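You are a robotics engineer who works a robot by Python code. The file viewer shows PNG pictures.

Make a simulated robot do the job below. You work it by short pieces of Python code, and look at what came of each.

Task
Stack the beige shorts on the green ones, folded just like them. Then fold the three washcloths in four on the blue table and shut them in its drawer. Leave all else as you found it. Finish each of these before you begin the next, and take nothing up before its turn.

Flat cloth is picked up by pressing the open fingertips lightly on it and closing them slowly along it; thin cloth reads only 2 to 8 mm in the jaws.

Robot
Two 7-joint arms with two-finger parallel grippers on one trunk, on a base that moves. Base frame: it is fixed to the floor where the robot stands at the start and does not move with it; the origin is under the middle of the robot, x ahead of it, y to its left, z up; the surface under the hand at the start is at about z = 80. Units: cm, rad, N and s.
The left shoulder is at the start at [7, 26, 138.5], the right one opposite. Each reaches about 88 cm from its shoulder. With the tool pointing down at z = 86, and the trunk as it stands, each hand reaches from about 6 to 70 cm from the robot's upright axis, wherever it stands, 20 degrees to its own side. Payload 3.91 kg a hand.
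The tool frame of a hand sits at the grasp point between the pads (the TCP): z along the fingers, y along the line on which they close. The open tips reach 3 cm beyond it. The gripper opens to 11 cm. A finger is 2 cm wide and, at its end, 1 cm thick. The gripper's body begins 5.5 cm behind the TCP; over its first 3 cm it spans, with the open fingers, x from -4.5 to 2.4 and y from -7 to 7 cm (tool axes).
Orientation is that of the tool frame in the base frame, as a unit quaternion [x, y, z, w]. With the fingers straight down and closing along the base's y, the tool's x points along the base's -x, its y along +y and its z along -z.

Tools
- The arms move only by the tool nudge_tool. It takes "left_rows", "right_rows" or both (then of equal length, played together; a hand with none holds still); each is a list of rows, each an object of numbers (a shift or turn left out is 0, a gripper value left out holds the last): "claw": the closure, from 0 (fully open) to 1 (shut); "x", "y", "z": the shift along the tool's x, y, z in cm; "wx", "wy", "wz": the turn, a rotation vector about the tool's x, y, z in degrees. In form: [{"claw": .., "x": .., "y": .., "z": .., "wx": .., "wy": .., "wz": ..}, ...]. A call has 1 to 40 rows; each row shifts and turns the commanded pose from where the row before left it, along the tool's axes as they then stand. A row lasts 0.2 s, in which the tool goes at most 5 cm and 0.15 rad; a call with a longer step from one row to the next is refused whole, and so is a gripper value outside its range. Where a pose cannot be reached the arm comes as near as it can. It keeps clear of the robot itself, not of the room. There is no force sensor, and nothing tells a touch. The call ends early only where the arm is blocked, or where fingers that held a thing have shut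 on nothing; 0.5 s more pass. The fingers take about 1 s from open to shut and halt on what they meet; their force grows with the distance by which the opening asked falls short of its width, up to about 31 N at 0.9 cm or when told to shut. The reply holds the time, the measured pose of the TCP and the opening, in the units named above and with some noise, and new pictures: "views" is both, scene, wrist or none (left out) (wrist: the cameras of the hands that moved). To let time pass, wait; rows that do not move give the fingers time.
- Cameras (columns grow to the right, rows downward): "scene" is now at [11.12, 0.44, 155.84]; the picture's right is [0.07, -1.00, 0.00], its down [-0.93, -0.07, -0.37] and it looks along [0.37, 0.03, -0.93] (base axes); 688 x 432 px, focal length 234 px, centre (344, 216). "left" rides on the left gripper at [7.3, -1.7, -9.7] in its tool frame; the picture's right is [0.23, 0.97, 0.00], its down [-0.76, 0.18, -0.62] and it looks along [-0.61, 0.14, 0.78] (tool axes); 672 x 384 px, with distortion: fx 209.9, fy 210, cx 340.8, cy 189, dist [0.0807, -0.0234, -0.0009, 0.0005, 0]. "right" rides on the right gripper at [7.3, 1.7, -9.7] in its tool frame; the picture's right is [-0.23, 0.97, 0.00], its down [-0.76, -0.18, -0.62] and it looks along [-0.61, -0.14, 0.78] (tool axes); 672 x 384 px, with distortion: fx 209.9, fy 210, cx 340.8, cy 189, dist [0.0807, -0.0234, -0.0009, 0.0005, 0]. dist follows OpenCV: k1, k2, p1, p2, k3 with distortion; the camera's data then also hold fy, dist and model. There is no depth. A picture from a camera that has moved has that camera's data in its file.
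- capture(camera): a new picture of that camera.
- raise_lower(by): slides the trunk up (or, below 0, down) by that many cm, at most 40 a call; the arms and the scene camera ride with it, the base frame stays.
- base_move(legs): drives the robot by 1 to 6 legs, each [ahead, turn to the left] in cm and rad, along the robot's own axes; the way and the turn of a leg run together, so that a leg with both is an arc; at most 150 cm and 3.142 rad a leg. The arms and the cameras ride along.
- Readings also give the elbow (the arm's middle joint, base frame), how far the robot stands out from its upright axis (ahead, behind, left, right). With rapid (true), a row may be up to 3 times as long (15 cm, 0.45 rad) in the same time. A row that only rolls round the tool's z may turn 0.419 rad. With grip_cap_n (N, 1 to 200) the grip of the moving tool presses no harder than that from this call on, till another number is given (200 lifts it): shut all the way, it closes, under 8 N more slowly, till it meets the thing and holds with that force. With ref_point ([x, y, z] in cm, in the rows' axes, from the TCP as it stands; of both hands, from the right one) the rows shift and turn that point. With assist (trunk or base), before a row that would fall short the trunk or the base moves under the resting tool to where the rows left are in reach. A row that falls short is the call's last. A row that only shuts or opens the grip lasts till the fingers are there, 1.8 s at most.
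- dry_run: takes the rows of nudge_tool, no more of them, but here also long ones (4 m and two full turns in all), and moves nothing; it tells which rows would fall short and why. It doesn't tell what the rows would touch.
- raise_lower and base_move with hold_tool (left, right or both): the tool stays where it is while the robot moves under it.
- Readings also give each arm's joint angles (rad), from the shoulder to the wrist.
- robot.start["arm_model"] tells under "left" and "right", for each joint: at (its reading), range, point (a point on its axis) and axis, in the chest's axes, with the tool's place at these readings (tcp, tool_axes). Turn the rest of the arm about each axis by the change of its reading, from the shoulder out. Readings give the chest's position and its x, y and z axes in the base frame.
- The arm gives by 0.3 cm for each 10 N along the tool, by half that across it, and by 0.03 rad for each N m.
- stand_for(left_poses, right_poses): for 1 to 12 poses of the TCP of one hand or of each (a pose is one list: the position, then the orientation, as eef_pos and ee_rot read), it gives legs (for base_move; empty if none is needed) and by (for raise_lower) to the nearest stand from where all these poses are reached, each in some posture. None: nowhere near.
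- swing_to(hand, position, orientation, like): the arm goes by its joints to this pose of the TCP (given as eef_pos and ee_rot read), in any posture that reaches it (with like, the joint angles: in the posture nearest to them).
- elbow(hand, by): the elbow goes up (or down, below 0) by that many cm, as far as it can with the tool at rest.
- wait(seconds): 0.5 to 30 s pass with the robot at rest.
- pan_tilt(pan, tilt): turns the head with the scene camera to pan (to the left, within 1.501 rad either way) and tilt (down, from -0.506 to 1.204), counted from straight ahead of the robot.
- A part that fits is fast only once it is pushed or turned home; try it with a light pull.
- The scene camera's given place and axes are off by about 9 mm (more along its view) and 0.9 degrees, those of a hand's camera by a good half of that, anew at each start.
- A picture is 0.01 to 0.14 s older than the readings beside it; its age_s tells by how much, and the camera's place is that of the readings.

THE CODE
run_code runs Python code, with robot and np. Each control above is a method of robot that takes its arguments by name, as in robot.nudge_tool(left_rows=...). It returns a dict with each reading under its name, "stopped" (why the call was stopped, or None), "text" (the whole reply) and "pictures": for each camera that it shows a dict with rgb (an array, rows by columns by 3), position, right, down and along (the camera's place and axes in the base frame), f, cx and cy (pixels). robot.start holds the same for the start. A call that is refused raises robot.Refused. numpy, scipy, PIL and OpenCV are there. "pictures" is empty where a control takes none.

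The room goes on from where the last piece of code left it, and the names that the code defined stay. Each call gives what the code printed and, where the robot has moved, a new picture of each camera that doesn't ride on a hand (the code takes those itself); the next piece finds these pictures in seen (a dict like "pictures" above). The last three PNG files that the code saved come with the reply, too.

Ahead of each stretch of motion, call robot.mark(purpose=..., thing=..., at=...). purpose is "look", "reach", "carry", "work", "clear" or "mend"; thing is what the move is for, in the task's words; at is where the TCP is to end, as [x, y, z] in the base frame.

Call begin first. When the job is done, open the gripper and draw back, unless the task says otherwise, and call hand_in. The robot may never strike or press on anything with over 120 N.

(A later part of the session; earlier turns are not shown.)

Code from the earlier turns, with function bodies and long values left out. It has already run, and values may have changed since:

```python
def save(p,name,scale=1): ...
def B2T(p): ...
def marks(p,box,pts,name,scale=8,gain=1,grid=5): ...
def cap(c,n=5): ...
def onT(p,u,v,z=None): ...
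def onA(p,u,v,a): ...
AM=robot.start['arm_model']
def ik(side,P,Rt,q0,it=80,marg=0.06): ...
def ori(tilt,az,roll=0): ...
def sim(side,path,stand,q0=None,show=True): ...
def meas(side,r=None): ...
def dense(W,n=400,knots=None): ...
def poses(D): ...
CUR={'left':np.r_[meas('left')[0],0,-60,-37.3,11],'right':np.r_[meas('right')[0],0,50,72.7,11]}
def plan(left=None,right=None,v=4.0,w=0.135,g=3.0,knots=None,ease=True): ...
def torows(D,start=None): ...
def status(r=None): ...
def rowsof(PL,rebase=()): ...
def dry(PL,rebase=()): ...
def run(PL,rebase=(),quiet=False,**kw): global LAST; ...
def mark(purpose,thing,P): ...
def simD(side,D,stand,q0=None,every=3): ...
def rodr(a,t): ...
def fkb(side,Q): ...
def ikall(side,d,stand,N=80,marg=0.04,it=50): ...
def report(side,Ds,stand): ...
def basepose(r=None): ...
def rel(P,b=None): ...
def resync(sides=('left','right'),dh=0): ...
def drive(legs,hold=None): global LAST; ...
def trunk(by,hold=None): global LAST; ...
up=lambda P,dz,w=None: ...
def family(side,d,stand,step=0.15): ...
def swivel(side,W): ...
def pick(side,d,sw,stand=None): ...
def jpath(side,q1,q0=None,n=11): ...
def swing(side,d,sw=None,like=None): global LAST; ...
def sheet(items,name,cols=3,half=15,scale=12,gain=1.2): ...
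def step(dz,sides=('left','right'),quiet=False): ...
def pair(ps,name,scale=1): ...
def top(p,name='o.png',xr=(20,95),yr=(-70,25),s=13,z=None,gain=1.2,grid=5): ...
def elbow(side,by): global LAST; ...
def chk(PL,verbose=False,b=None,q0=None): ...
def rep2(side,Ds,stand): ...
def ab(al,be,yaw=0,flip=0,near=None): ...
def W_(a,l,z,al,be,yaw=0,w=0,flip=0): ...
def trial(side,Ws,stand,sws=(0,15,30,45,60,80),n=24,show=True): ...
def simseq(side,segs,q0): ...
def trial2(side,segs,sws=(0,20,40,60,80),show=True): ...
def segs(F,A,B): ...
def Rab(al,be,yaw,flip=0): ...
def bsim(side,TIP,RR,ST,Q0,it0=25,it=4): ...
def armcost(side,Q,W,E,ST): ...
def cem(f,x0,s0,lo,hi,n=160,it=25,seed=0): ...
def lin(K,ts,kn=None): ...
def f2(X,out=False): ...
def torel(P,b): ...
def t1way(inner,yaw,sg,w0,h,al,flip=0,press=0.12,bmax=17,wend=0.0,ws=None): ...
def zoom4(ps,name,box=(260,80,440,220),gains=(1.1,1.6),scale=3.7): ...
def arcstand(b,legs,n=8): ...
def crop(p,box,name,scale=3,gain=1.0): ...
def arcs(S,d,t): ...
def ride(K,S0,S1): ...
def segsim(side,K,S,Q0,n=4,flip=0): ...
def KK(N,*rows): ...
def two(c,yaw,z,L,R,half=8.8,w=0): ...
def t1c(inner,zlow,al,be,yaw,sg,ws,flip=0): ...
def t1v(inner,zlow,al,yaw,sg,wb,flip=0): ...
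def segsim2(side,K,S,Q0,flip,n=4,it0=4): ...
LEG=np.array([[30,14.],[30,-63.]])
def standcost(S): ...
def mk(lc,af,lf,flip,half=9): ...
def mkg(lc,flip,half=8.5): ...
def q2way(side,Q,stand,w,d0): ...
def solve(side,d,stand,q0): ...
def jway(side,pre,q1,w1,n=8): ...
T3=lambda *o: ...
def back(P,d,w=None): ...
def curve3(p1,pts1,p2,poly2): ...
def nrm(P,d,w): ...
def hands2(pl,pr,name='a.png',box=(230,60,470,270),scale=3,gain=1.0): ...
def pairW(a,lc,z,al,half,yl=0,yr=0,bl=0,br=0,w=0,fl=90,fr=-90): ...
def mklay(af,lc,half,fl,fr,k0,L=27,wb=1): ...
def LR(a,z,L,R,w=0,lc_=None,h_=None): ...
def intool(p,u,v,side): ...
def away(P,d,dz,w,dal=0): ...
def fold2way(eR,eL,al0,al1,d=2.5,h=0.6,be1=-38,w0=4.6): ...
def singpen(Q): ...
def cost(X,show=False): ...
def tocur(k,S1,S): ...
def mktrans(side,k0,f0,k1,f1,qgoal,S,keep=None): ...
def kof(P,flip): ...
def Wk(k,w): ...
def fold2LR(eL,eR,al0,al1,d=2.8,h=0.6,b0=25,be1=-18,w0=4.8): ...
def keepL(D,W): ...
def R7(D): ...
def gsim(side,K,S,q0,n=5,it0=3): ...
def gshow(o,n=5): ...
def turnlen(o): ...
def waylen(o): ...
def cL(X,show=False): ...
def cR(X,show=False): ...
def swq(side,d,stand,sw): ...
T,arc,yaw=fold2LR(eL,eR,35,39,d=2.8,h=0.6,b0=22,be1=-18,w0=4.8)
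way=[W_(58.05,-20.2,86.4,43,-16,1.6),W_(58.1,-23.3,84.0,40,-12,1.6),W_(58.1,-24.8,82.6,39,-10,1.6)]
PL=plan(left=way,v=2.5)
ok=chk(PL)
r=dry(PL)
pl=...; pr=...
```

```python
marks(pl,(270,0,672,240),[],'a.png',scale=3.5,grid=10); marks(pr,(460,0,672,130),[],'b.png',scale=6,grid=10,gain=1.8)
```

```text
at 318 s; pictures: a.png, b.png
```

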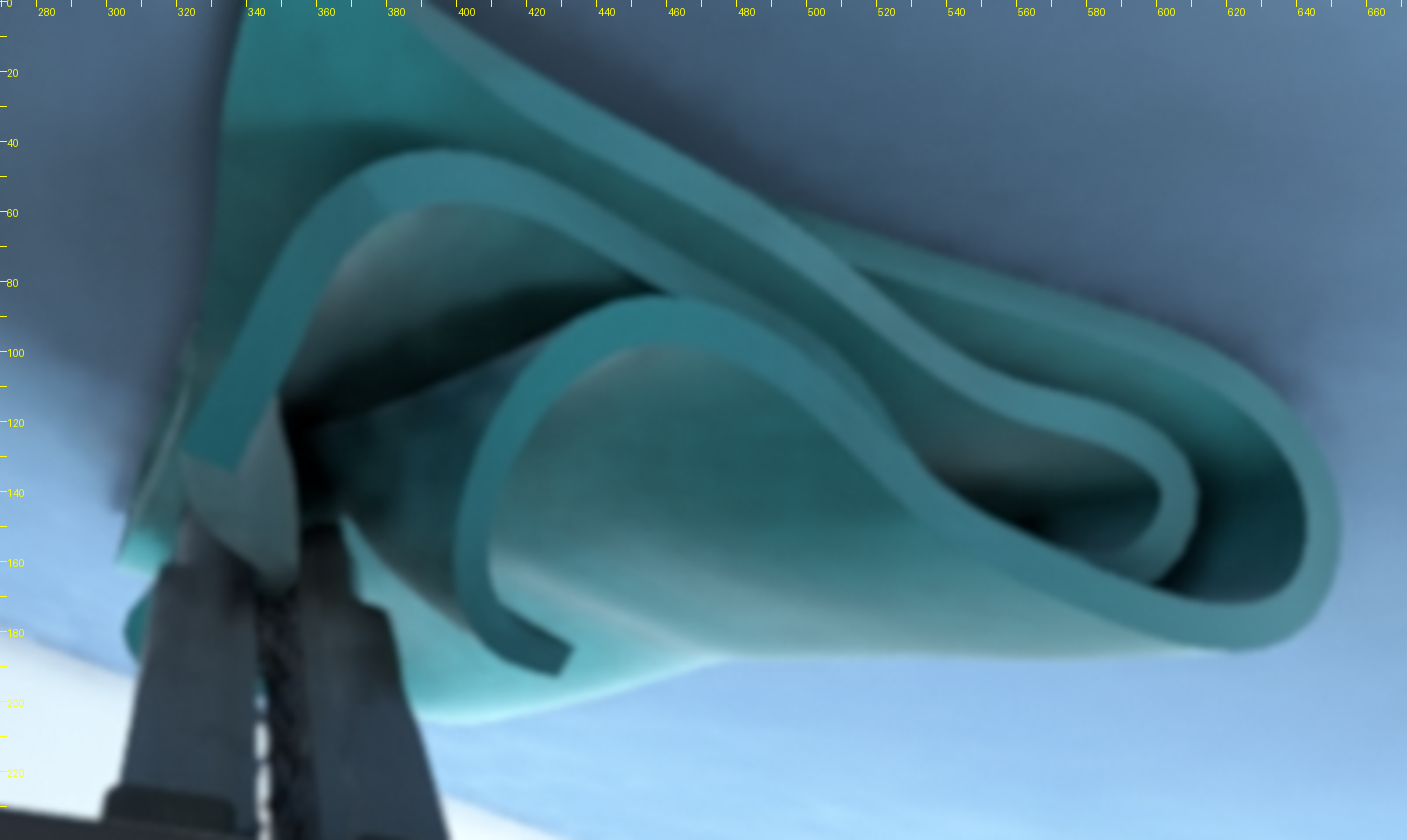

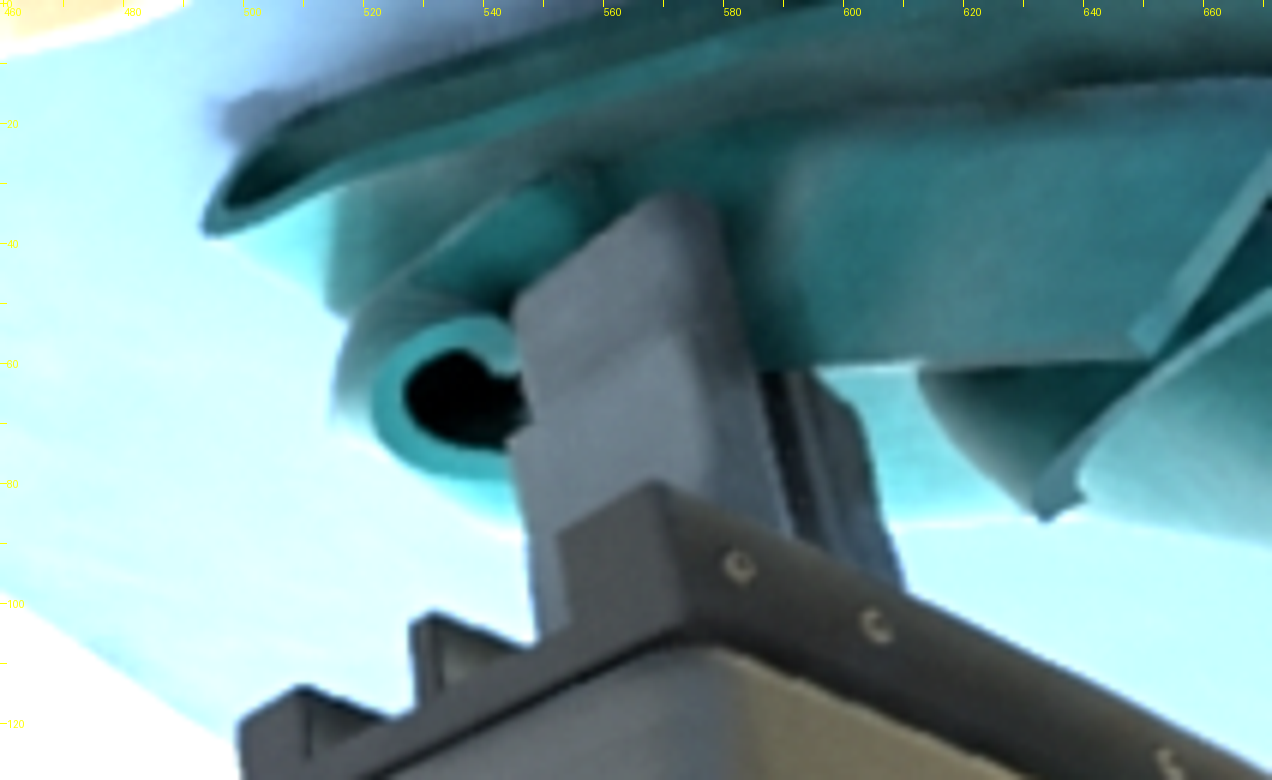

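```python
def polyA(p,pts,a):
    P=np.array([B2T(onA(p,u,v,a)) if False else onA(p,u,v,a) for u,v in pts]); return P
outer=[(431,189),(410,180),(404,160),(410,125),(430,99),(458,90),(490,102),(520,130),(545,152),(585,170),(620,179),(643,168),(648,148),(638,120),(615,101),(560,86),(515,72)]
inner=[(329,131),(350,90),(370,59),(395,50),(425,56),(460,77),(500,102),(530,132),(560,155),(592,163),(606,143),(595,122),(560,110),(520,80),(480,55),(430,27),(390,2)]
for a in (50.3,51.3):
  for n,pts in (('outer',outer),('inner',inner)):
    P=polyA(pl,pts,a); print(n,a,np.round(np.cumsum(np.r_[0,np.linalg.norm(np.diff(P,axis=0),axis=1)]),1)); print(P[:,1].round(1)); print(P[:,2].round(1))
print(onT(pl,333,30,80.6).round(1),onT(pl,322,110,80.6).round(1),onT(pl,303,160,81.2).round(1))
```

```text
outer 50.3 [ 0.   0.6  1.1  2.1  3.1  4.   5.   6.2  7.1  8.4  9.7 10.8 11.6 12.6 13.6 15.7 17.3]
[-23.1 -23.7 -24.  -24.1 -23.8 -23.1 -22.1 -21.  -20.2 -18.8 -17.6 -16.7 -16.5 -16.9 -17.8 -19.9 -21.5]
[85.9 85.9 85.5 84.5 83.6 82.9 82.9 83.3 83.7 83.7 83.5 82.8 82.  81.1 80.9 81.3 81.6]
inner 50.3 [ 0.   1.2  2.3  3.1  4.   5.1  6.5  7.7  8.8  9.9 10.8 11.5 12.8 14.3 15.7 17.4 18.7]
[-26.  -25.8 -25.6 -25.1 -24.3 -23.1 -21.8 -20.7 -19.7 -18.6 -18.1 -18.6 -19.8 -21.3 -22.7 -24.4 -25.6]
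[85.5 84.3 83.2 82.6 82.4 82.5 82.7 83.2 83.6 83.4 82.5 82.  82.1 81.7 81.5 81.4 81.3]
outer 51.3 [ 0.   0.7  1.3  2.5  3.7  4.9  6.1  7.5  8.6 10.3 11.8 13.2 14.2 15.3 16.6 19.2 21.1]
[-22.5 -23.2 -23.6 -23.7 -23.3 -22.5 -21.2 -20.  -18.9 -17.3 -15.8 -14.7 -14.4 -14.9 -16.1 -18.6 -20.5]
[85.5 85.5 84.9 83.8 82.6 81.9 81.8 82.3 82.7 82.8 82.5 81.6 80.7 79.6 79.3 79.9 80.2]
inner 51.3 [ 0.   1.5  2.8  3.8  4.9  6.3  7.9  9.4 10.7 12.  13.2 14.  15.6 17.4 19.1 21.2 22.8]
[-26.  -25.8 -25.6 -24.9 -23.9 -22.5 -20.9 -19.6 -18.3 -17.  -16.4 -17.  -18.5 -20.3 -22.  -24.  -25.6]
[85.  83.5 82.2 81.5 81.2 81.4 81.6 82.2 82.6 82.4 81.3 80.7 80.9 80.4 80.2 80.  79.9]
[ 52.5 -27.2  80.6] [ 57.7 -27.   80.6] [ 66.6 -27.7  81.2]
at 318 s; pictures: none, as the robot has not moved
```

```python
PL=plan(left=[W_(58.1,-23.5,82.5,39,4,1.6)],v=1.5)
ok=chk(PL); r=dry(PL)
if ok and 'every row' in r['text']:
    run(PL)
    mark('clear','teal washcloth',W_(56,-26,87,42,-4,1.6,4))
    PL=plan(left=[W_(58.1,-24.6,82.6,39,0,1.6,2.6),W_(57.8,-26,83.4,39,-5,1.6,4),W_(56,-26,87,44,-8,1.6,4)],v=2,g=1.5)
    ok=chk(PL); r=dry(PL)
    if ok and 'every row' in r['text']:
        run(PL); pl=cap('left'); pr=cap('right'); pair([pl,pr],'a.png',1.2)
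```

```text
left n 2 err 0.0 elbow l 1..5 zmin 106 end [ 32.   1. 107.] wrist lmin -25 amax 44 camz 87.8 j2min -0.20 margin j2 0.20 qend [ 0.94 -0.2  -1.31  0.94 -0.59 -1.25  1.87]
rows 2
every row is in reach
left tip [ 58.06 -23.52  82.55] err [-0.04 -0.02  0.05] rot [-0.2  0.2  0.1] w 0.42 elb [ 32.   2. 107.] q [ 0.94 -0.2  -1.3   0.94 -0.58 -1.25  1.86]
right tip [ 50.69 -40.   100.04] err [-0.07  0.    0.04] rot [-0.2 -0.2 -0.2] w 3.34 elb [  5. -51.  93.] q [ 0.07  0.37 -0.41  2.24  0.41 -0.98 -0.62]
base [ -5.5 -12.5] -2.7 chest z 127.98 t 319.2 stopped None
left n 6 err 0.0 elbow l 2..5 zmin 106 end [ 33.   5. 106.] wrist lmin -25 amax 44 camz 87.8 j2min -0.20 margin j2 0.20 qend [ 0.92 -0.11 -1.33  1.25 -0.5  -1.31  1.97]
rows 6
every row is in reach
left tip [ 55.97 -26.03  87.06] err [-0.03 -0.03  0.06] rot [-0.  0. -0.] w 3.98 elb [ 33.   5. 106.] q [ 0.92 -0.11 -1.33  1.24 -0.51 -1.31  1.98]
right tip [ 50.71 -39.99 100.03] err [-0.05  0.01  0.03] rot [-0.1 -0.2 -0.1] w 3.34 elb [  5. -51.  93.] q [ 0.07  0.37 -0.41  2.23  0.41 -0.98 -0.61]
base [ -5.5 -12.5] -2.7 chest z 128.08 t 321.1 stopped None
at 321 s; pictures: scene, a.png
```

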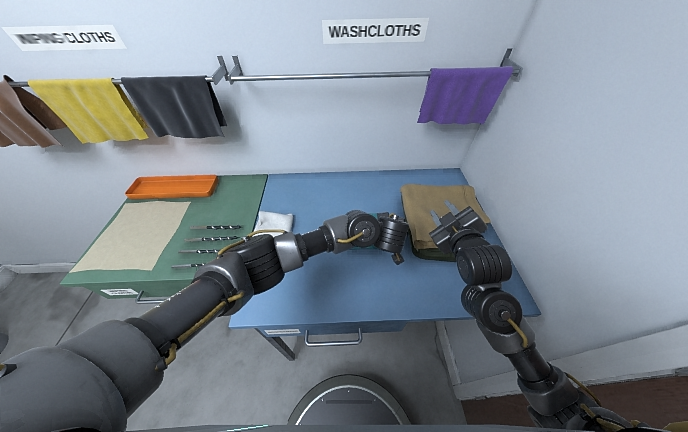

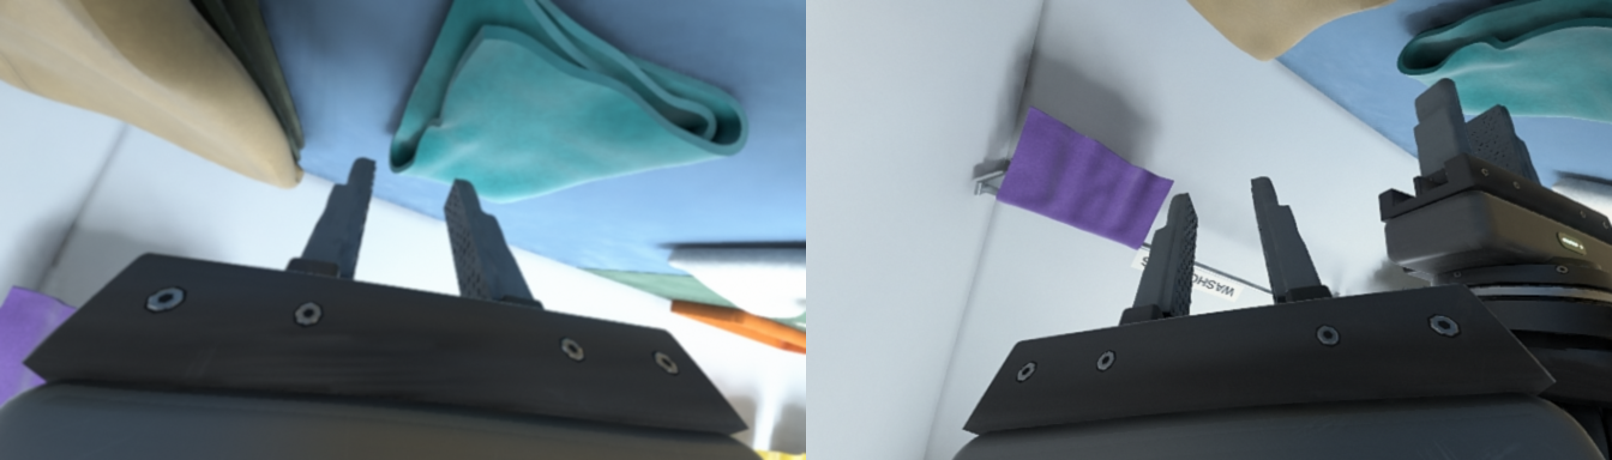

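```python
ps=cap('scene'); marks(ps,(405,55,525,140),[],'a.png',scale=9,gain=1.3); marks(pr,(140,70,330,220),[],'b.png',scale=6,grid=10,gain=1.5); marks(pl,(0,220,90,330),[],'c.png',scale=6,grid=10,gain=1.1)
```

```text
at 321 s; pictures: a.png, b.png, c.png
```

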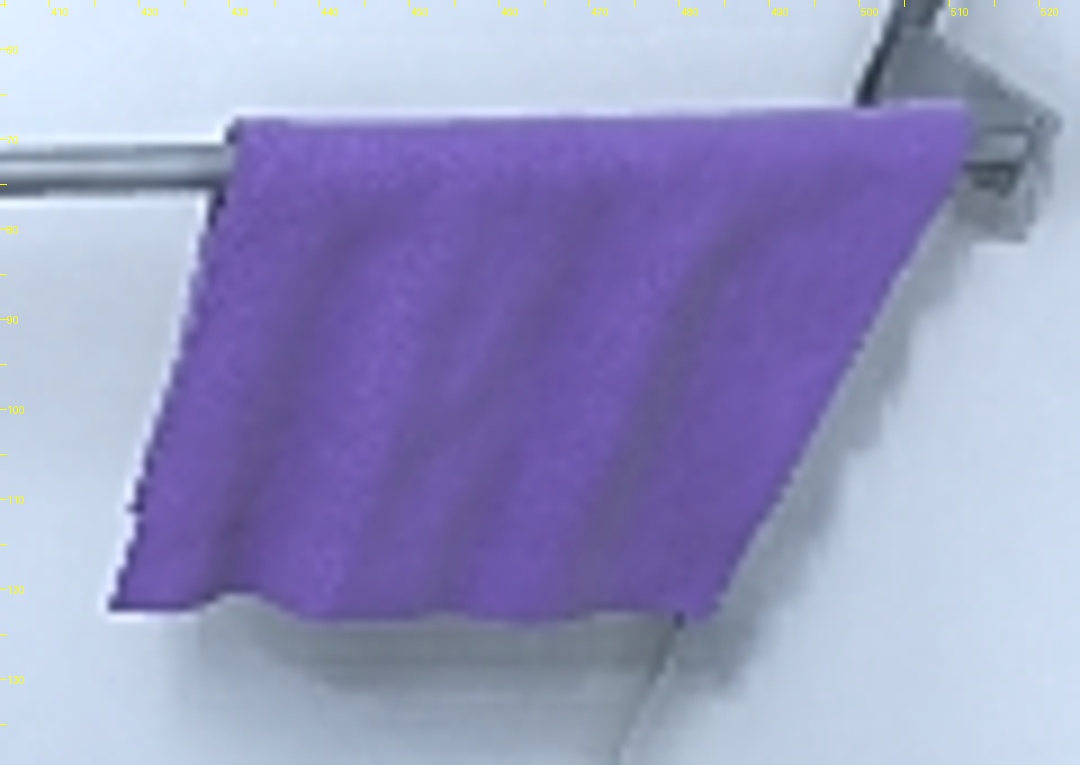

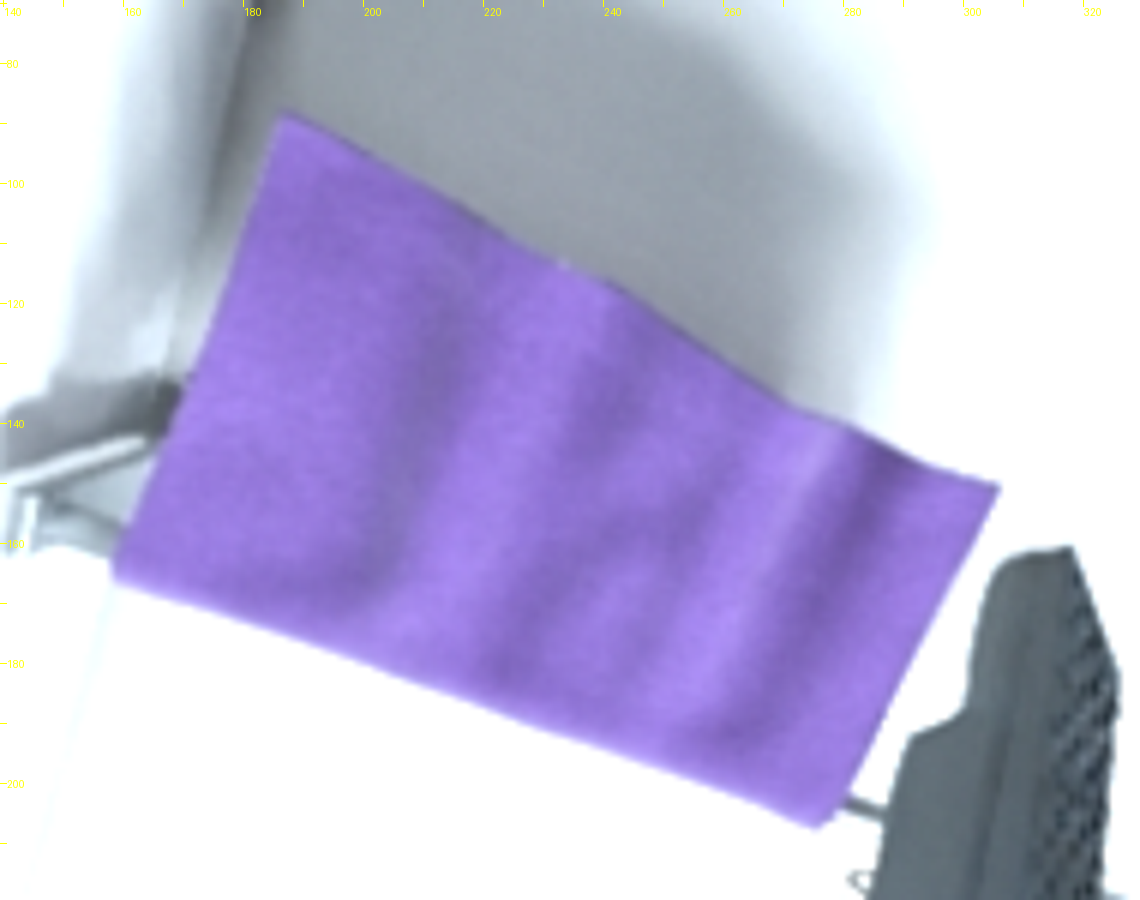

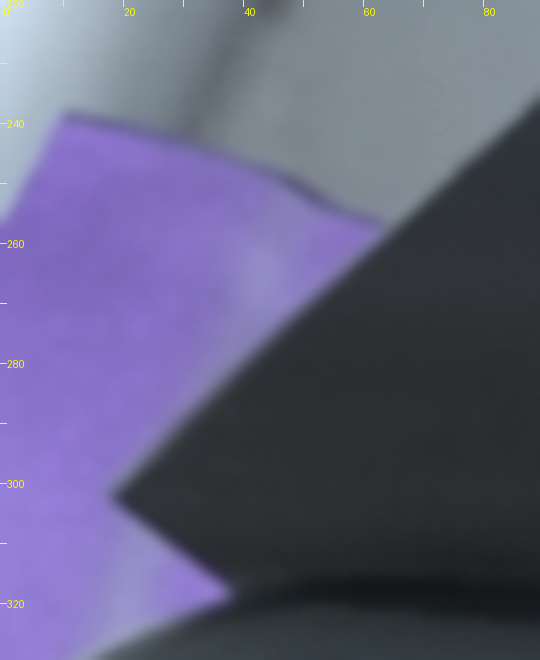

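```python
print('left corner',T3((ps,416.6,122.2),(pr,306,150.3)),'right corner',T3((ps,483.6,123.2),(pr,186.5,87.6)))
print('top l',T3((ps,430,67.8),(pr,276,207.5)),'top r',T3((ps,512,66),(pr,158,166)))
hem=curve3(ps,[(418,122.2),(421,122.2),(424,122.2),(428,121),(432,120.6),(436,122.3),(440,123.4),(447,123.4),(455,122.6),(463,124),(470,123.2),(474,122.4),(478,122.6),(482,123.3)],pr,[(306,150.3),(294,147),(281,140),(271,137),(260,129.5),(250,122.5),(240,115.8),(228,110.5),(218,104),(205,97),(195,91.5),(186.5,87.6)])
print(hem)
```

```text
left corner [ 83.3 -40.3 107.1] right corner [ 82.4 -63.2 106.3]
top l [ 84.1 -40.8 123.2] top r [ 83.5 -64.6 123.2]
[[ 83.1 -40.7 107.1   0. ]
 [ 82.8 -41.6 107.3   0. ]
 [ 82.6 -42.6 107.4   0. ]
 [ 83.  -44.  107.5   0. ]
 [ 83.3 -45.5 107.5   0. ]
 [ 82.2 -46.5 107.4   0. ]
 [ 81.4 -47.6 107.4   0. ]
 [ 81.8 -50.2 107.    0. ]
 [ 82.8 -53.5 106.7   0. ]
 [ 82.  -55.9 106.5   0. ]
 [ 82.6 -58.7 106.4   0. ]
 [ 83.  -60.2 106.4   0. ]
 [ 82.9 -61.6 106.3   0. ]
 [ 82.5 -62.8 106.2   0. ]]
at 321 s; pictures: none, as the robot has not moved
```

```python
mark('look','floor behind the robot',CUR['left'])
LAST=robot.pan_tilt(pan=1.5,tilt=0.85); pb=cap('scene'); save(pb,'a.png',1.6)
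top(pb,'o.png',xr=(-160,60),yr=(-60,160),s=4,z=0,grid=20)
```

```text
at 323 s; pictures: scene, a.png, o.png
```

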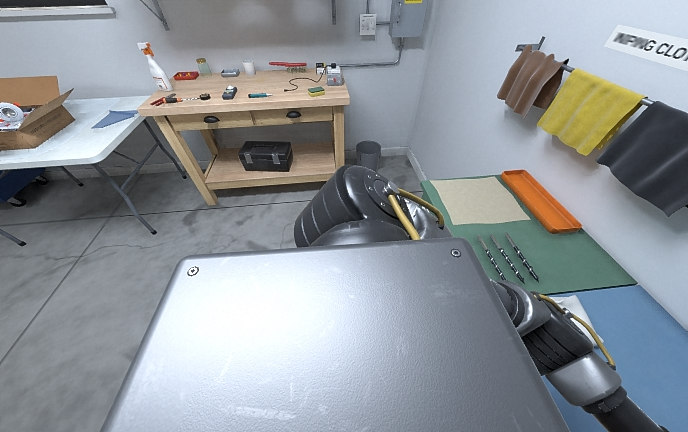

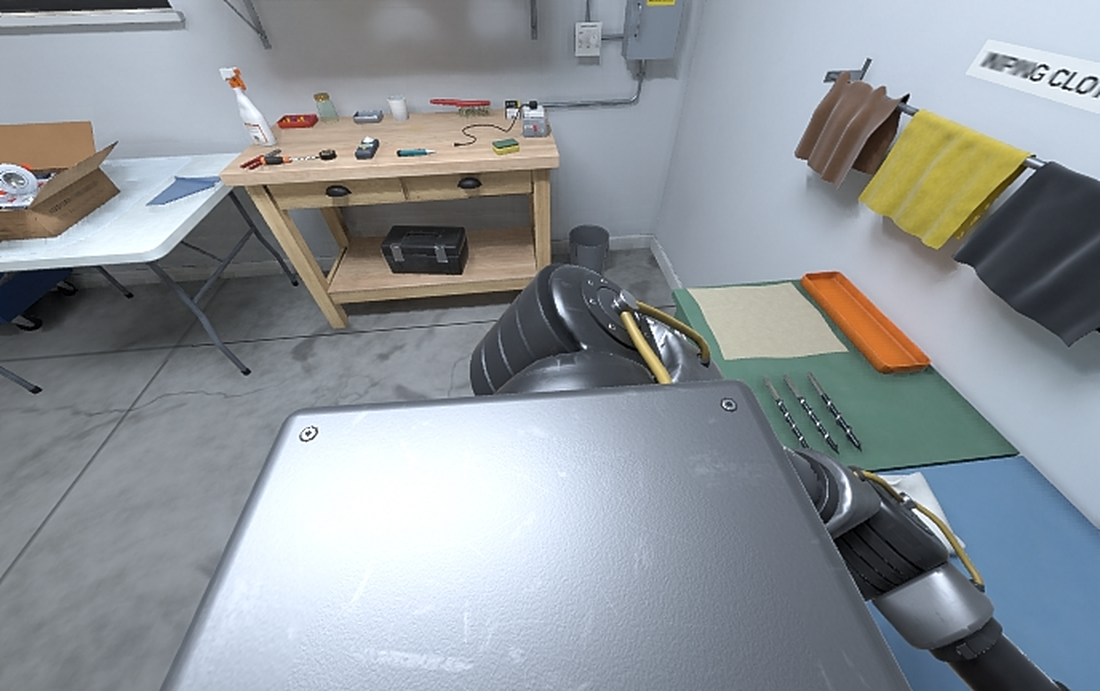

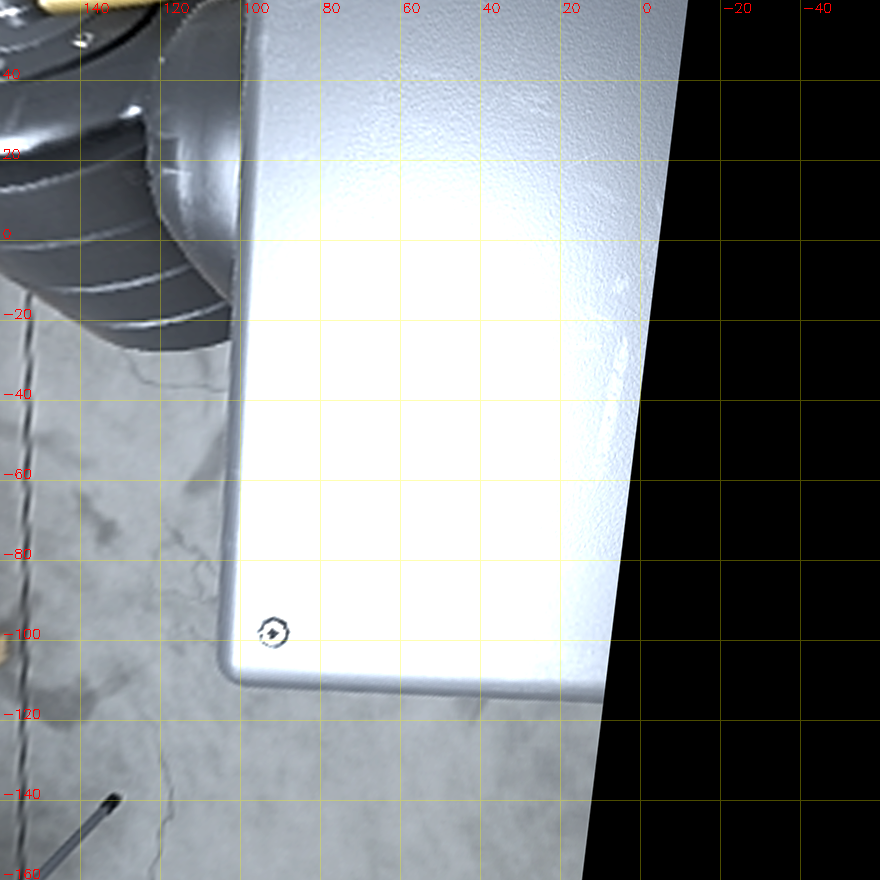

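```python
LAST=robot.pan_tilt(pan=0,tilt=0.88)
S0=basepose(); print(S0, LEG)
GL=np.array([84.0,-42.6,109.7]); GR=np.array([84.3,-61.0,108.65])
def misal(al,be,yaw):
    R=Rab(al,be,yaw,90); return np.degrees(np.arccos(np.clip(np.abs(R[...,1,0]),0,1)))
def cP(X,show=False):
    N=len(X); x=X.T
    S1=arcs(np.tile(S0,(N,1)),x[0],x[1]); S1[:,3]=x[2]
    S2=arcs(S1,x[3],x[4]); S2[:,3]=x[5]; lc_=x[6]; af=34.5
    c=standcost(S1)+2e-3*(x[5]-x[2]-7)**2+np.maximum(0,-24-S2[:,0])**2*0.05; out={}
    for j,(s,G) in enumerate((('left',GL),('right',GR))):
        al,be,yw,q3,a2,b2,y2,a3,b3,y3,a4,b4,y4=x[7+13*j:20+13*j]; sg=1 if s=='left' else -1
        Q0=np.tile([0.8,0.1,0,0.8,0.6,0.4,0.],(N,1)); Q0[:,2]=q3; Q0[:,6]={'left':-0.7,'right':2.1}[s]
        z=Rab(al,be,yw)[:,:,2]; B=G-5*z
        K=KK(N,[B[:,0],B[:,1],B[:,2],al,be,yw,90],[G[0],G[1],G[2],al,be,yw,90])
        o1=gsim(s,K,S1,Q0,3,it0=25)
        kr=ride(K[:,1,:6],S1,S2); kr[:,2]+=S2[:,3]-S1[:,3]; l=lc_+sg*9.4
        K2=KK(N,list(kr.T)+[90],[af-3,l,110,a2,b2,y2,90],[af+14.5,l,94.3,a3,b3,y3,90],[af+2,l,81.7,a4,b4,y4,90])
        o2=gsim(s,K2,S2,o1['Q'][:,-1],7)
        c=c+o1['c']+o2['c']+singpen(o2['Q'])+1.5e-3*(al-121)**2+1.2e-3*misal(al,be,yw)**2
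        c=c+4e-4*(b4**2+y4**2+3*(a4-42)**2+.3*(b2**2+y2**2+b3**2+y3**2)+.2*(a2-75)**2+.2*(a3-55)**2)
        out[s]=(K[0],K2[0],o1['Q'][0,0])
        if show: print(s,'misal',misal(al,be,yw).round(0)); gshow(o1,3); gshow(o2,7)
    if show: print(S1[0].round(1),S2[0].round(1)); return out,S1[0],S2[0]
    return c
x0=np.r_[15,-18,122,-32,20,128,-10,[121,10,-15,-0.8,75,0,0,55,0,0,42,0,0],[121,5,-3,-0.8,75,0,0,55,0,0,42,0,0]]
s0=np.r_[1,5,4,3,5,4,4,[3,10,8,0.6,8,10,10,6,8,8,2,6,6]*2]
lo=np.r_[8,-40,108,-45,0,110,-20,[112,-40,-40,-2.4,40,-50,-50,30,-40,-40,36,-20,-20]*2]; hi=np.r_[17,0,140,-20,45,145,2,[130,40,40,2.4,115,50,50,80,40,40,45,20,20]*2]
import time; t=time.time()
c,xP=cem(cP,x0,s0,lo,hi,n=240,it=30); print(c,time.time()-t,xP.round(1)); outP,S1,S2=cP(xP[None],True)
```

```text
[ -5.25704197 -12.18519223  -2.72658197 128.08      ] [[ 30.  14.]
 [ 30. -63.]]
1.2113255469925788 6.378844738006592 [ 15.6 -19.3 119.7 -34.5  28.3 132.3 -10.5 114.4  11.3 -20.4  -1.9  81.9  -2.5 -19.5  56.    5.6  -0.2  41.    0.1   1.9 119.6   2.6  -8.4  -0.   92.8   0.2   8.4  60.4
   1.4   6.8  41.   -0.5  -0.5]
left misal [23.]
   [ 80. -41. 108. 114.  11. -20.  90.] [ 1.    0.09 -1.54  1.25  1.23 -0.49 -1.26] elb [56. -6. 99.] wr [ 62. -32.  99.] cam [ 72. -28. 102.] 0.0
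   [ 84. -43. 110. 114.  11. -20.  90.] [ 1.06  0.04 -1.49  1.07  1.09 -0.47 -1.11] elb [ 56.  -8. 101.] wr [ 66. -34. 101.] cam [ 76. -30. 104.] 0.0
   [ 54.   0. 122. 114.  11.   8.  90.] [ 1.06  0.04 -1.49  1.07  1.09 -0.47 -1.11] elb [ 13.  18. 114.] wr [ 34.  -1. 113.] cam [ 41.   8. 117.] 0.0
   [ 32.  -1. 110.  82.  -3. -19.  90.] [ 0.85  0.49 -1.62  2.18  1.02 -0.91 -1.17] elb [  4.  33. 109.] wr [ 11.   6. 113.] cam [ 21.  11. 110.] 0.0
   [49. -1. 94. 56.  6. -0. 90.] [ 0.88  0.12 -1.24  1.25  0.09 -1.07 -0.55] elb [ 10.  21. 109.] wr [ 31.  -2. 107.] cam [ 37.   7. 101.] 0.0
   [36. -1. 82. 41.  0.  2. 90.] [ 0.61  0.18 -1.17  1.41  0.03 -1.16 -0.48] elb [  2.  22. 102.] wr [22. -2. 98.] cam [26.  7. 91.] 0.0
right misal [9.]
   [ 80. -60. 106. 120.   3.  -8.  90.] [ 0.71  0.09 -0.49  1.12  0.3   0.28  1.98] elb [ 31. -54.  93.] wr [ 61. -57.  95.] cam [ 69. -50. 101.] 0.0
   [ 84. -61. 109. 120.   3.  -8.  90.] [ 0.85  0.03 -0.47  0.89  0.27  0.34  2.  ] elb [ 35. -53.  97.] wr [ 65. -58.  98.] cam [ 73. -51. 104.] 0.0
   [ 63. -16. 121. 120.   3.  20.  90.] [ 0.85  0.03 -0.47  0.89  0.27  0.34  2.  ] elb [ 16. -32. 110.] wr [ 45. -22. 110.] cam [ 48. -12. 116.] 0.0
   [ 32. -20. 110.  93.   0.   8.  90.] [-0.    0.11 -0.64  2.25  0.71 -0.48  1.26] elb [-12. -38.  94.] wr [ 10. -23. 109.] cam [ 17. -14. 111.] 0.0
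   [ 49. -20.  94.  60.   1.   7.  90.] [ 0.39  0.08 -0.43  1.55  0.28 -0.88  1.76] elb [  3. -36.  98.] wr [ 30. -22. 105.] cam [ 37. -13. 103.] 0.0
   [ 36. -20.  82.  41.  -1.  -0.  90.] [ 0.23  0.08 -0.64  1.58  0.68 -1.1   1.65] elb [ -3. -36.  96.] wr [ 22. -20.  98.] cam [ 29. -11.  93.] 0.0
[  9.9 -15.5 -22.  119.7] [-23.9 -10.8   6.3 132.3]
at 325 s; pictures: scene
```

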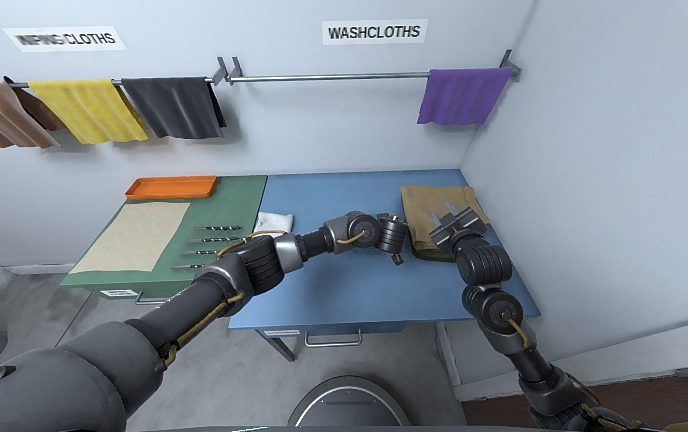

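```python
def inpl(al,be,yaw,flip=90):
    R=Rab(al,be,yaw,flip); sx=np.sign(R[...,1,0]); return np.degrees(np.arctan2(R[...,1,2],np.abs(R[...,1,0]))),np.degrees(np.arcsin(R[...,1,1]))
def mkP(fixz=None):
  def cP(X,show=False):
    N=len(X); x=X.T.copy()
    if fixz: x[2]=fixz; x[5]=fixz
    S1=arcs(np.tile(S0,(N,1)),x[0],x[1]); S1[:,3]=x[2]
    S2=arcs(S1,x[3],x[4]); S2[:,3]=x[5]; lc_=x[6]; af=34.5
    c=standcost(S1)+(0 if fixz else 2e-3*(x[5]-x[2]-9)**2)+np.maximum(0,-24-S2[:,0])**2*0.05; out={}
    for j,(s,G) in enumerate((('left',GL),('right',GR))):
        al,be,yw,q3,a2,b2,y2,a3,b3,y3,a4,b4,y4=x[7+13*j:20+13*j]; sg=1 if s=='left' else -1
        Q0=np.tile([0.8,0.1,0,0.8,0.6,0.4,0.],(N,1)); Q0[:,2]=q3; Q0[:,6]={'left':-0.7,'right':2.1}[s]
        z=Rab(al,be,yw)[:,:,2]; B=G-5*z; dz=7 if fixz else 0
        K=KK(N,[B[:,0],B[:,1],B[:,2],al,be,yw,90],[G[0],G[1],G[2],al,be,yw,90],[G[0]-dz*.7,G[1],G[2]+dz,al-dz,be,yw,90])
        o1=gsim(s,K,S1,Q0,3,it0=25)
        kr=ride(K[:,2,:6],S1,S2); kr[:,2]+=S2[:,3]-S1[:,3]; l=lc_+sg*9.4
        K2=KK(N,list(kr.T)+[90],[af-3,l,110,a2,b2,y2,90],[af+14.5,l,94.3,a3,b3,y3,90],[af+2,l,81.7,a4,b4,y4,90])
        o2=gsim(s,K2,S2,o1['Q'][:,-1],7); f0,p0=inpl(al,be,yw)
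        c=c+o1['c']+o2['c']+singpen(o2['Q'])+1.5e-3*(al-121)**2+1.5e-3*p0**2+8e-4*f0**2
        for (A,B_,Y),w in (((a2,b2,y2),.4),((a3,b3,y3),.5),((a4,b4,y4),1)):
            f,p_=inpl(A,B_,Y); c=c+6e-4*w*((f-f0*.7)**2+p_**2)
        c=c+4e-4*(3*(a4-42)**2+.2*(a2-75)**2+.2*(a3-55)**2)
        out[s]=(K[0],K2[0],o1['Q'][0,0])
        if show: print(s,'in plane, out of plane',f0.round(0),p0.round(0)); gshow(o1,3); gshow(o2,7)
    if show: print(S1[0].round(1),S2[0].round(1)); return out,S1[0],S2[0]
    return c
  return cP
res={}
for fz in (None,128.05):
    f=mkP(fz); c,x=cem(f,xP,s0*0.7,lo,hi,n=300,it=40); print('cost',c,x.round(1)); res[fz]=(x,)+f(x[None],True)
```

```text
cost 0.8578461392262131 [ 15.7 -18.7 119.6 -34.5  29.1 131.9 -14.5 115.3  11.9 -20.8  -2.1  84.9  -4.2 -21.3  59.7  -6.4 -14.3  41.8 -11.4  -9.4 120.1   4.4  -7.3   0.1  97.3   0.8   1.4  59.6
  -0.    2.1  40.4  -5.8  -3.9]
left in plane, out of plane [-24.] [-1.]
   [ 80. -41. 108. 115.  12. -21.  90.] [ 1.05  0.09 -1.66  1.22  1.28 -0.54 -1.19] elb [ 57.  -6. 101.] wr [ 62. -32.  98.] cam [ 72. -27. 102.] 0.0
   [ 84. -43. 110. 115.  12. -21.  90.] [ 1.11  0.04 -1.61  1.04  1.12 -0.52 -1.03] elb [ 57.  -8. 103.] wr [ 66. -34. 101.] cam [ 77. -29. 104.] 0.0
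   [ 84. -43. 110. 115.  12. -21.  90.] [ 1.11  0.04 -1.61  1.04  1.12 -0.52 -1.03] elb [ 57.  -8. 103.] wr [ 66. -34. 101.] cam [ 77. -29. 104.] 0.0
   [ 54.   1. 122. 115.  12.   8.  90.] [ 1.11  0.04 -1.61  1.04  1.12 -0.52 -1.03] elb [ 13.  18. 115.] wr [ 34.  -0. 113.] cam [ 41.   9. 116.] 0.0
   [ 32.  -5. 110.  85.  -4. -21.  90.] [ 0.93  0.38 -1.76  2.1   1.11 -0.87 -1.12] elb [  7.  30. 110.] wr [ 11.   3. 112.] cam [ 22.   8. 109.] 0.0
   [ 49.  -5.  94.  60.  -6. -14.  90.] [ 1.06  0.19 -1.52  1.24 -0.11 -0.67 -0.06] elb [ 12.  24. 114.] wr [ 31.   1. 105.] cam [39.  7. 99.] 0.0
   [ 36.  -5.  82.  42. -11.  -9.  90.] [ 0.86  0.24 -1.48  1.38 -0.31 -0.78  0.11] elb [  7.  25. 108.] wr [23.  0. 98.] cam [28.  6. 89.] 0.0
right in plane, out of plane [-8.] [-0.]
   [ 80. -60. 106. 120.   4.  -7.  90.] [ 0.69  0.08 -0.42  1.13  0.24  0.29  1.97] elb [ 31. -53.  92.] wr [ 61. -57.  95.] cam [ 69. -50. 101.] 0.0
   [ 84. -61. 109. 120.   4.  -7.  90.] [ 0.84  0.03 -0.41  0.91  0.22  0.35  1.99] elb [ 35. -53.  96.] wr [ 66. -58.  98.] cam [ 73. -51. 104.] 0.0
   [ 84. -61. 109. 120.   4.  -7.  90.] [ 0.84  0.03 -0.41  0.91  0.22  0.35  1.99] elb [ 35. -53.  96.] wr [ 66. -58.  98.] cam [ 73. -51. 104.] 0.0
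   [ 63. -15. 121. 120.   4.  22.  90.] [ 0.84  0.03 -0.41  0.91  0.22  0.35  1.99] elb [ 16. -32. 109.] wr [ 45. -21. 110.] cam [ 48. -12. 116.] 0.0
   [ 32. -24. 110.  97.   1.   1.  90.] [-0.08  0.07 -0.55  2.24  0.7  -0.33  1.24] elb [-14. -37.  94.] wr [ 10. -24. 107.] cam [ 17. -16. 110.] 0.0
   [ 49. -24.  94.  60.  -0.   2.  90.] [ 0.35  0.05 -0.33  1.6   0.41 -0.92  1.58] elb [  2. -35.  97.] wr [ 30. -25. 105.] cam [ 38. -16. 103.] 0.0
   [ 36. -24.  82.  40.  -6.  -4.  90.] [ 0.23  0.05 -0.61  1.58  0.97 -1.1   1.35] elb [ -2. -35.  96.] wr [ 22. -21.  98.] cam [ 30. -14.  92.] 0.0
[ 10.  -15.5 -21.5 119.6] [-23.9 -11.4   7.7 131.9]
cost 1.64625739477761 [ 15.8 -17.3 119.5 -34.9  27.2 127.4 -15.7 112.   14.7 -28.9  -2.   83.1  -6.1 -26.8  62.   -9.9 -15.3  42.1 -13.1 -13.4 115.    1.1  -7.4   0.7 106.3   0.1   9.2  60.3
   0.9   9.5  42.5  -5.4  -4. ]
left in plane, out of plane [-32.] [-1.]
   [ 80. -40. 108. 112.  15. -29.  90.] [ 0.94  0.12 -1.64  1.12  1.11 -0.34 -1.02] elb [ 55.  -2. 106.] wr [ 63. -28. 100.] cam [ 74. -26. 104.] 0.0
   [ 84. -43. 110. 112.  15. -29.  90.] [ 1.    0.03 -1.59  0.91  0.99 -0.29 -0.89] elb [ 55.  -6. 107.] wr [ 67. -31. 102.] cam [ 78. -28. 105.] 0.0
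   [ 79. -43. 117. 105.  15. -29.  90.] [ 1.09  0.13 -1.57  1.41  1.01 -0.68 -1.18] elb [ 58.  -3. 110.] wr [ 61. -31. 111.] cam [ 72. -28. 114.] 0.0
   [ 50.  -4. 117. 105.  15.  -2.  90.] [ 1.09  0.13 -1.57  1.41  1.01 -0.68 -1.18] elb [ 13.  21. 110.] wr [ 28.  -2. 111.] cam [ 37.   5. 114.] 0.0
   [ 32.  -6. 110.  83.  -6. -27.  90.] [ 1.    0.46 -1.62  2.17  0.71 -0.95 -0.82] elb [  7.  33. 109.] wr [ 12.   4. 113.] cam [ 23.   7. 109.] 0.0
   [ 49.  -6.  94.  62. -10. -15.  90.] [ 1.09  0.22 -1.49  1.32 -0.12 -0.68 -0.01] elb [ 12.  25. 111.] wr [ 31.   1. 104.] cam [39.  6. 98.] 0.0
   [ 36.  -6.  82.  42. -13. -13.  90.] [ 0.92  0.27 -1.45  1.47 -0.43 -0.76  0.18] elb [  8.  26. 106.] wr [23.  1. 98.] cam [29.  6. 89.] 0.0
right in plane, out of plane [-7.] [2.]
   [ 80. -60. 107. 115.   1.  -7.  90.] [ 0.59  0.05 -0.23  1.06  0.03  0.38  1.78] elb [ 30. -51.  98.] wr [ 60. -58.  97.] cam [ 68. -50. 102.] 0.0
   [ 84. -61. 109. 115.   1.  -7.  90.] [ 0.75  0.02 -0.23  0.82  0.03  0.45  1.78] elb [ 34. -52. 103.] wr [ 65. -58.  99.] cam [ 72. -51. 105.] 0.0
   [ 79. -61. 116. 108.   1.  -7.  90.] [ 0.62  0.11 -0.22  1.41 -0.02 -0.1   1.82] elb [ 29. -54.  99.] wr [ 59. -58. 109.] cam [ 67. -51. 113.] 0.0
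   [ 58. -20. 116. 108.   1.  20.  90.] [ 0.62  0.11 -0.22  1.41 -0.02 -0.1   1.82] elb [ 11. -37.  99.] wr [ 39. -27. 109.] cam [ 43. -17. 113.] 0.0
   [ 32. -25. 110. 106.   0.   9.  90.] [-0.12  0.06 -0.27  2.26  0.25 -0.26  1.46] elb [-15. -38.  90.] wr [ 11. -29. 104.] cam [ 17. -19. 108.] 0.0
   [ 49. -25.  94.  60.   1.   9.  90.] [ 0.36  0.07 -0.15  1.7  -0.01 -1.    1.73] elb [  2. -37.  94.] wr [ 30. -28. 105.] cam [ 37. -19. 103.] 0.0
   [ 36. -25.  82.  42.  -5.  -4.  90.] [ 0.34  0.22 -0.84  1.68  1.11 -1.26  1.45] elb [  1. -40.  93.] wr [ 22. -23.  98.] cam [ 29. -15.  92.] 0.0
[ 10.2 -15.3 -20.  128. ] [-24.2 -11.4   7.2 128. ]
at 325 s; pictures: none, as the robot has not moved
```

```python
def armcost(side,Q,W,E,ST):
    rg=np.array(AM[side]['range']).copy(); rg[1,0]=-0.2; mg=np.minimum(Q-rg[:,0],rg[:,1]-Q)
    c=(np.maximum(0,0.25-mg)**2).sum(2).max(1)*100+E.max(1)*5
    zlim=90-np.clip(18-W[:,:,3,0],0,30)*0.8
    c+=np.maximum(0,-52-W[:,:,3,1].min(1))**2*0.05+(np.maximum(0,zlim-W[:,:,3,2])**2).max(1)*0.1+np.maximum(0,-58-W[:,:,4:6,1].min((1,2)))**2*0.2
    c+=np.maximum(0,np.abs(np.diff(Q,axis=1)).max((1,2))-0.25)*5
    d=np.linalg.norm(W[:,:,4:6,:2]-ST[:,:,None,:2],axis=3).min((1,2)); c+=np.maximum(0,22-d)**2*0.1
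    return c
for fz in (120.0,):
    f=mkP(fz); c,x=cem(f,res[None][0],s0*0.7,lo,hi,n=300,it=45); print('cost',c,x.round(1)); res[fz]=(x,)+f(x[None],True)
```

```text
cost 1.3822686403190192 [ 15.6 -16.5 114.8 -35.2  18.7 128.3 -20.  113.9  12.6 -25.4  -2.2  89.5  -3.1 -33.9  66.2  -9.2 -16.9  42.  -13.9 -14.2 117.8   1.3  -7.5   0.7 114.7  -1.    6.4  66.2
  -2.    7.6  44.   -1.2  -0.6]
left in plane, out of plane [-28.] [-0.]
   [ 80. -40. 108. 114.  13. -25.  90.] [ 1.09  0.1  -1.71  1.23  1.18 -0.54 -1.07] elb [ 57.  -3. 102.] wr [ 63. -30.  99.] cam [ 74. -26. 103.] 0.0
   [ 84. -43. 110. 114.  13. -25.  90.] [ 1.14  0.04 -1.66  1.03  1.03 -0.5  -0.91] elb [ 57.  -6. 104.] wr [ 67. -32. 101.] cam [ 77. -29. 105.] 0.0
   [ 79. -43. 117. 107.  13. -25.  90.] [ 1.25  0.09 -1.61  1.43  1.06 -0.85 -1.18] elb [ 59.  -4. 108.] wr [ 61. -32. 110.] cam [ 72. -29. 113.] 0.0
   [ 50. -13. 117. 107.  13.  -7.  90.] [ 1.25  0.09 -1.61  1.43  1.06 -0.85 -1.18] elb [ 19.  17. 108.] wr [ 29.  -9. 110.] cam [ 38.  -2. 113.] 0.0
   [ 32. -11. 110.  89.  -3. -34.  90.] [ 1.17  0.45 -1.69  2.26  0.92 -1.02 -0.95] elb [ 15.  30. 106.] wr [ 13.   2. 110.] cam [ 25.   4. 108.] 0.0
   [ 49. -11.  94.  66.  -9. -17.  90.] [ 1.2   0.3  -1.49  1.52 -0.17 -0.89  0.12] elb [ 17.  25. 107.] wr [ 30.  -3. 103.] cam [39.  2. 97.] 0.0
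   [ 36. -11.  82.  42. -14. -14.  90.] [ 0.97  0.29 -1.26  1.65 -0.79 -0.94  0.49] elb [ 14.  25. 100.] wr [23. -3. 98.] cam [29.  2. 88.] 0.0
right in plane, out of plane [-7.] [2.]
   [ 80. -60. 106. 118.   1.  -7.  90.] [ 0.62  0.05 -0.17  1.23 -0.01  0.23  1.76] elb [ 31. -51.  91.] wr [ 61. -58.  96.] cam [ 68. -50. 102.] 0.0
   [ 84. -61. 109. 118.   1.  -7.  90.] [ 0.77  0.02 -0.17  1.02 -0.01  0.28  1.75] elb [ 35. -52.  95.] wr [ 65. -58.  98.] cam [ 73. -51. 104.] 0.0
   [ 79. -61. 116. 111.   1.  -7.  90.] [ 0.7   0.09 -0.15  1.49 -0.07 -0.23  1.82] elb [ 32. -54.  93.] wr [ 59. -58. 108.] cam [ 67. -51. 113.] 0.0
   [ 56. -30. 116. 111.   1.  11.  90.] [ 0.7   0.09 -0.15  1.49 -0.07 -0.23  1.82] elb [  9. -38.  93.] wr [ 36. -34. 108.] cam [ 41. -25. 113.] 0.0
   [ 32. -29. 110. 115.  -1.   6.  90.] [ 0.05  0.06 -0.2   2.27  0.09 -0.3   1.56] elb [-13. -37.  82.] wr [ 12. -32. 101.] cam [ 18. -23. 106.] 0.0
   [ 49. -29.  94.  66.  -2.   8.  90.] [ 0.49  0.07 -0.16  1.72 -0.13 -1.03  1.77] elb [  3. -38.  88.] wr [ 29. -32. 103.] cam [ 36. -22. 101.] 0.0
   [ 36. -29.  82.  44.  -1.  -1.  90.] [ 0.31  0.22 -0.49  1.89  0.27 -1.39  1.82] elb [ -4. -42.  85.] wr [ 21. -29.  98.] cam [ 28. -21.  93.] 0.0
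[ 10.  -15.2 -19.3 120. ] [-24.5  -9.1  -0.5 120. ]
at 325 s; pictures: none, as the robot has not moved
```

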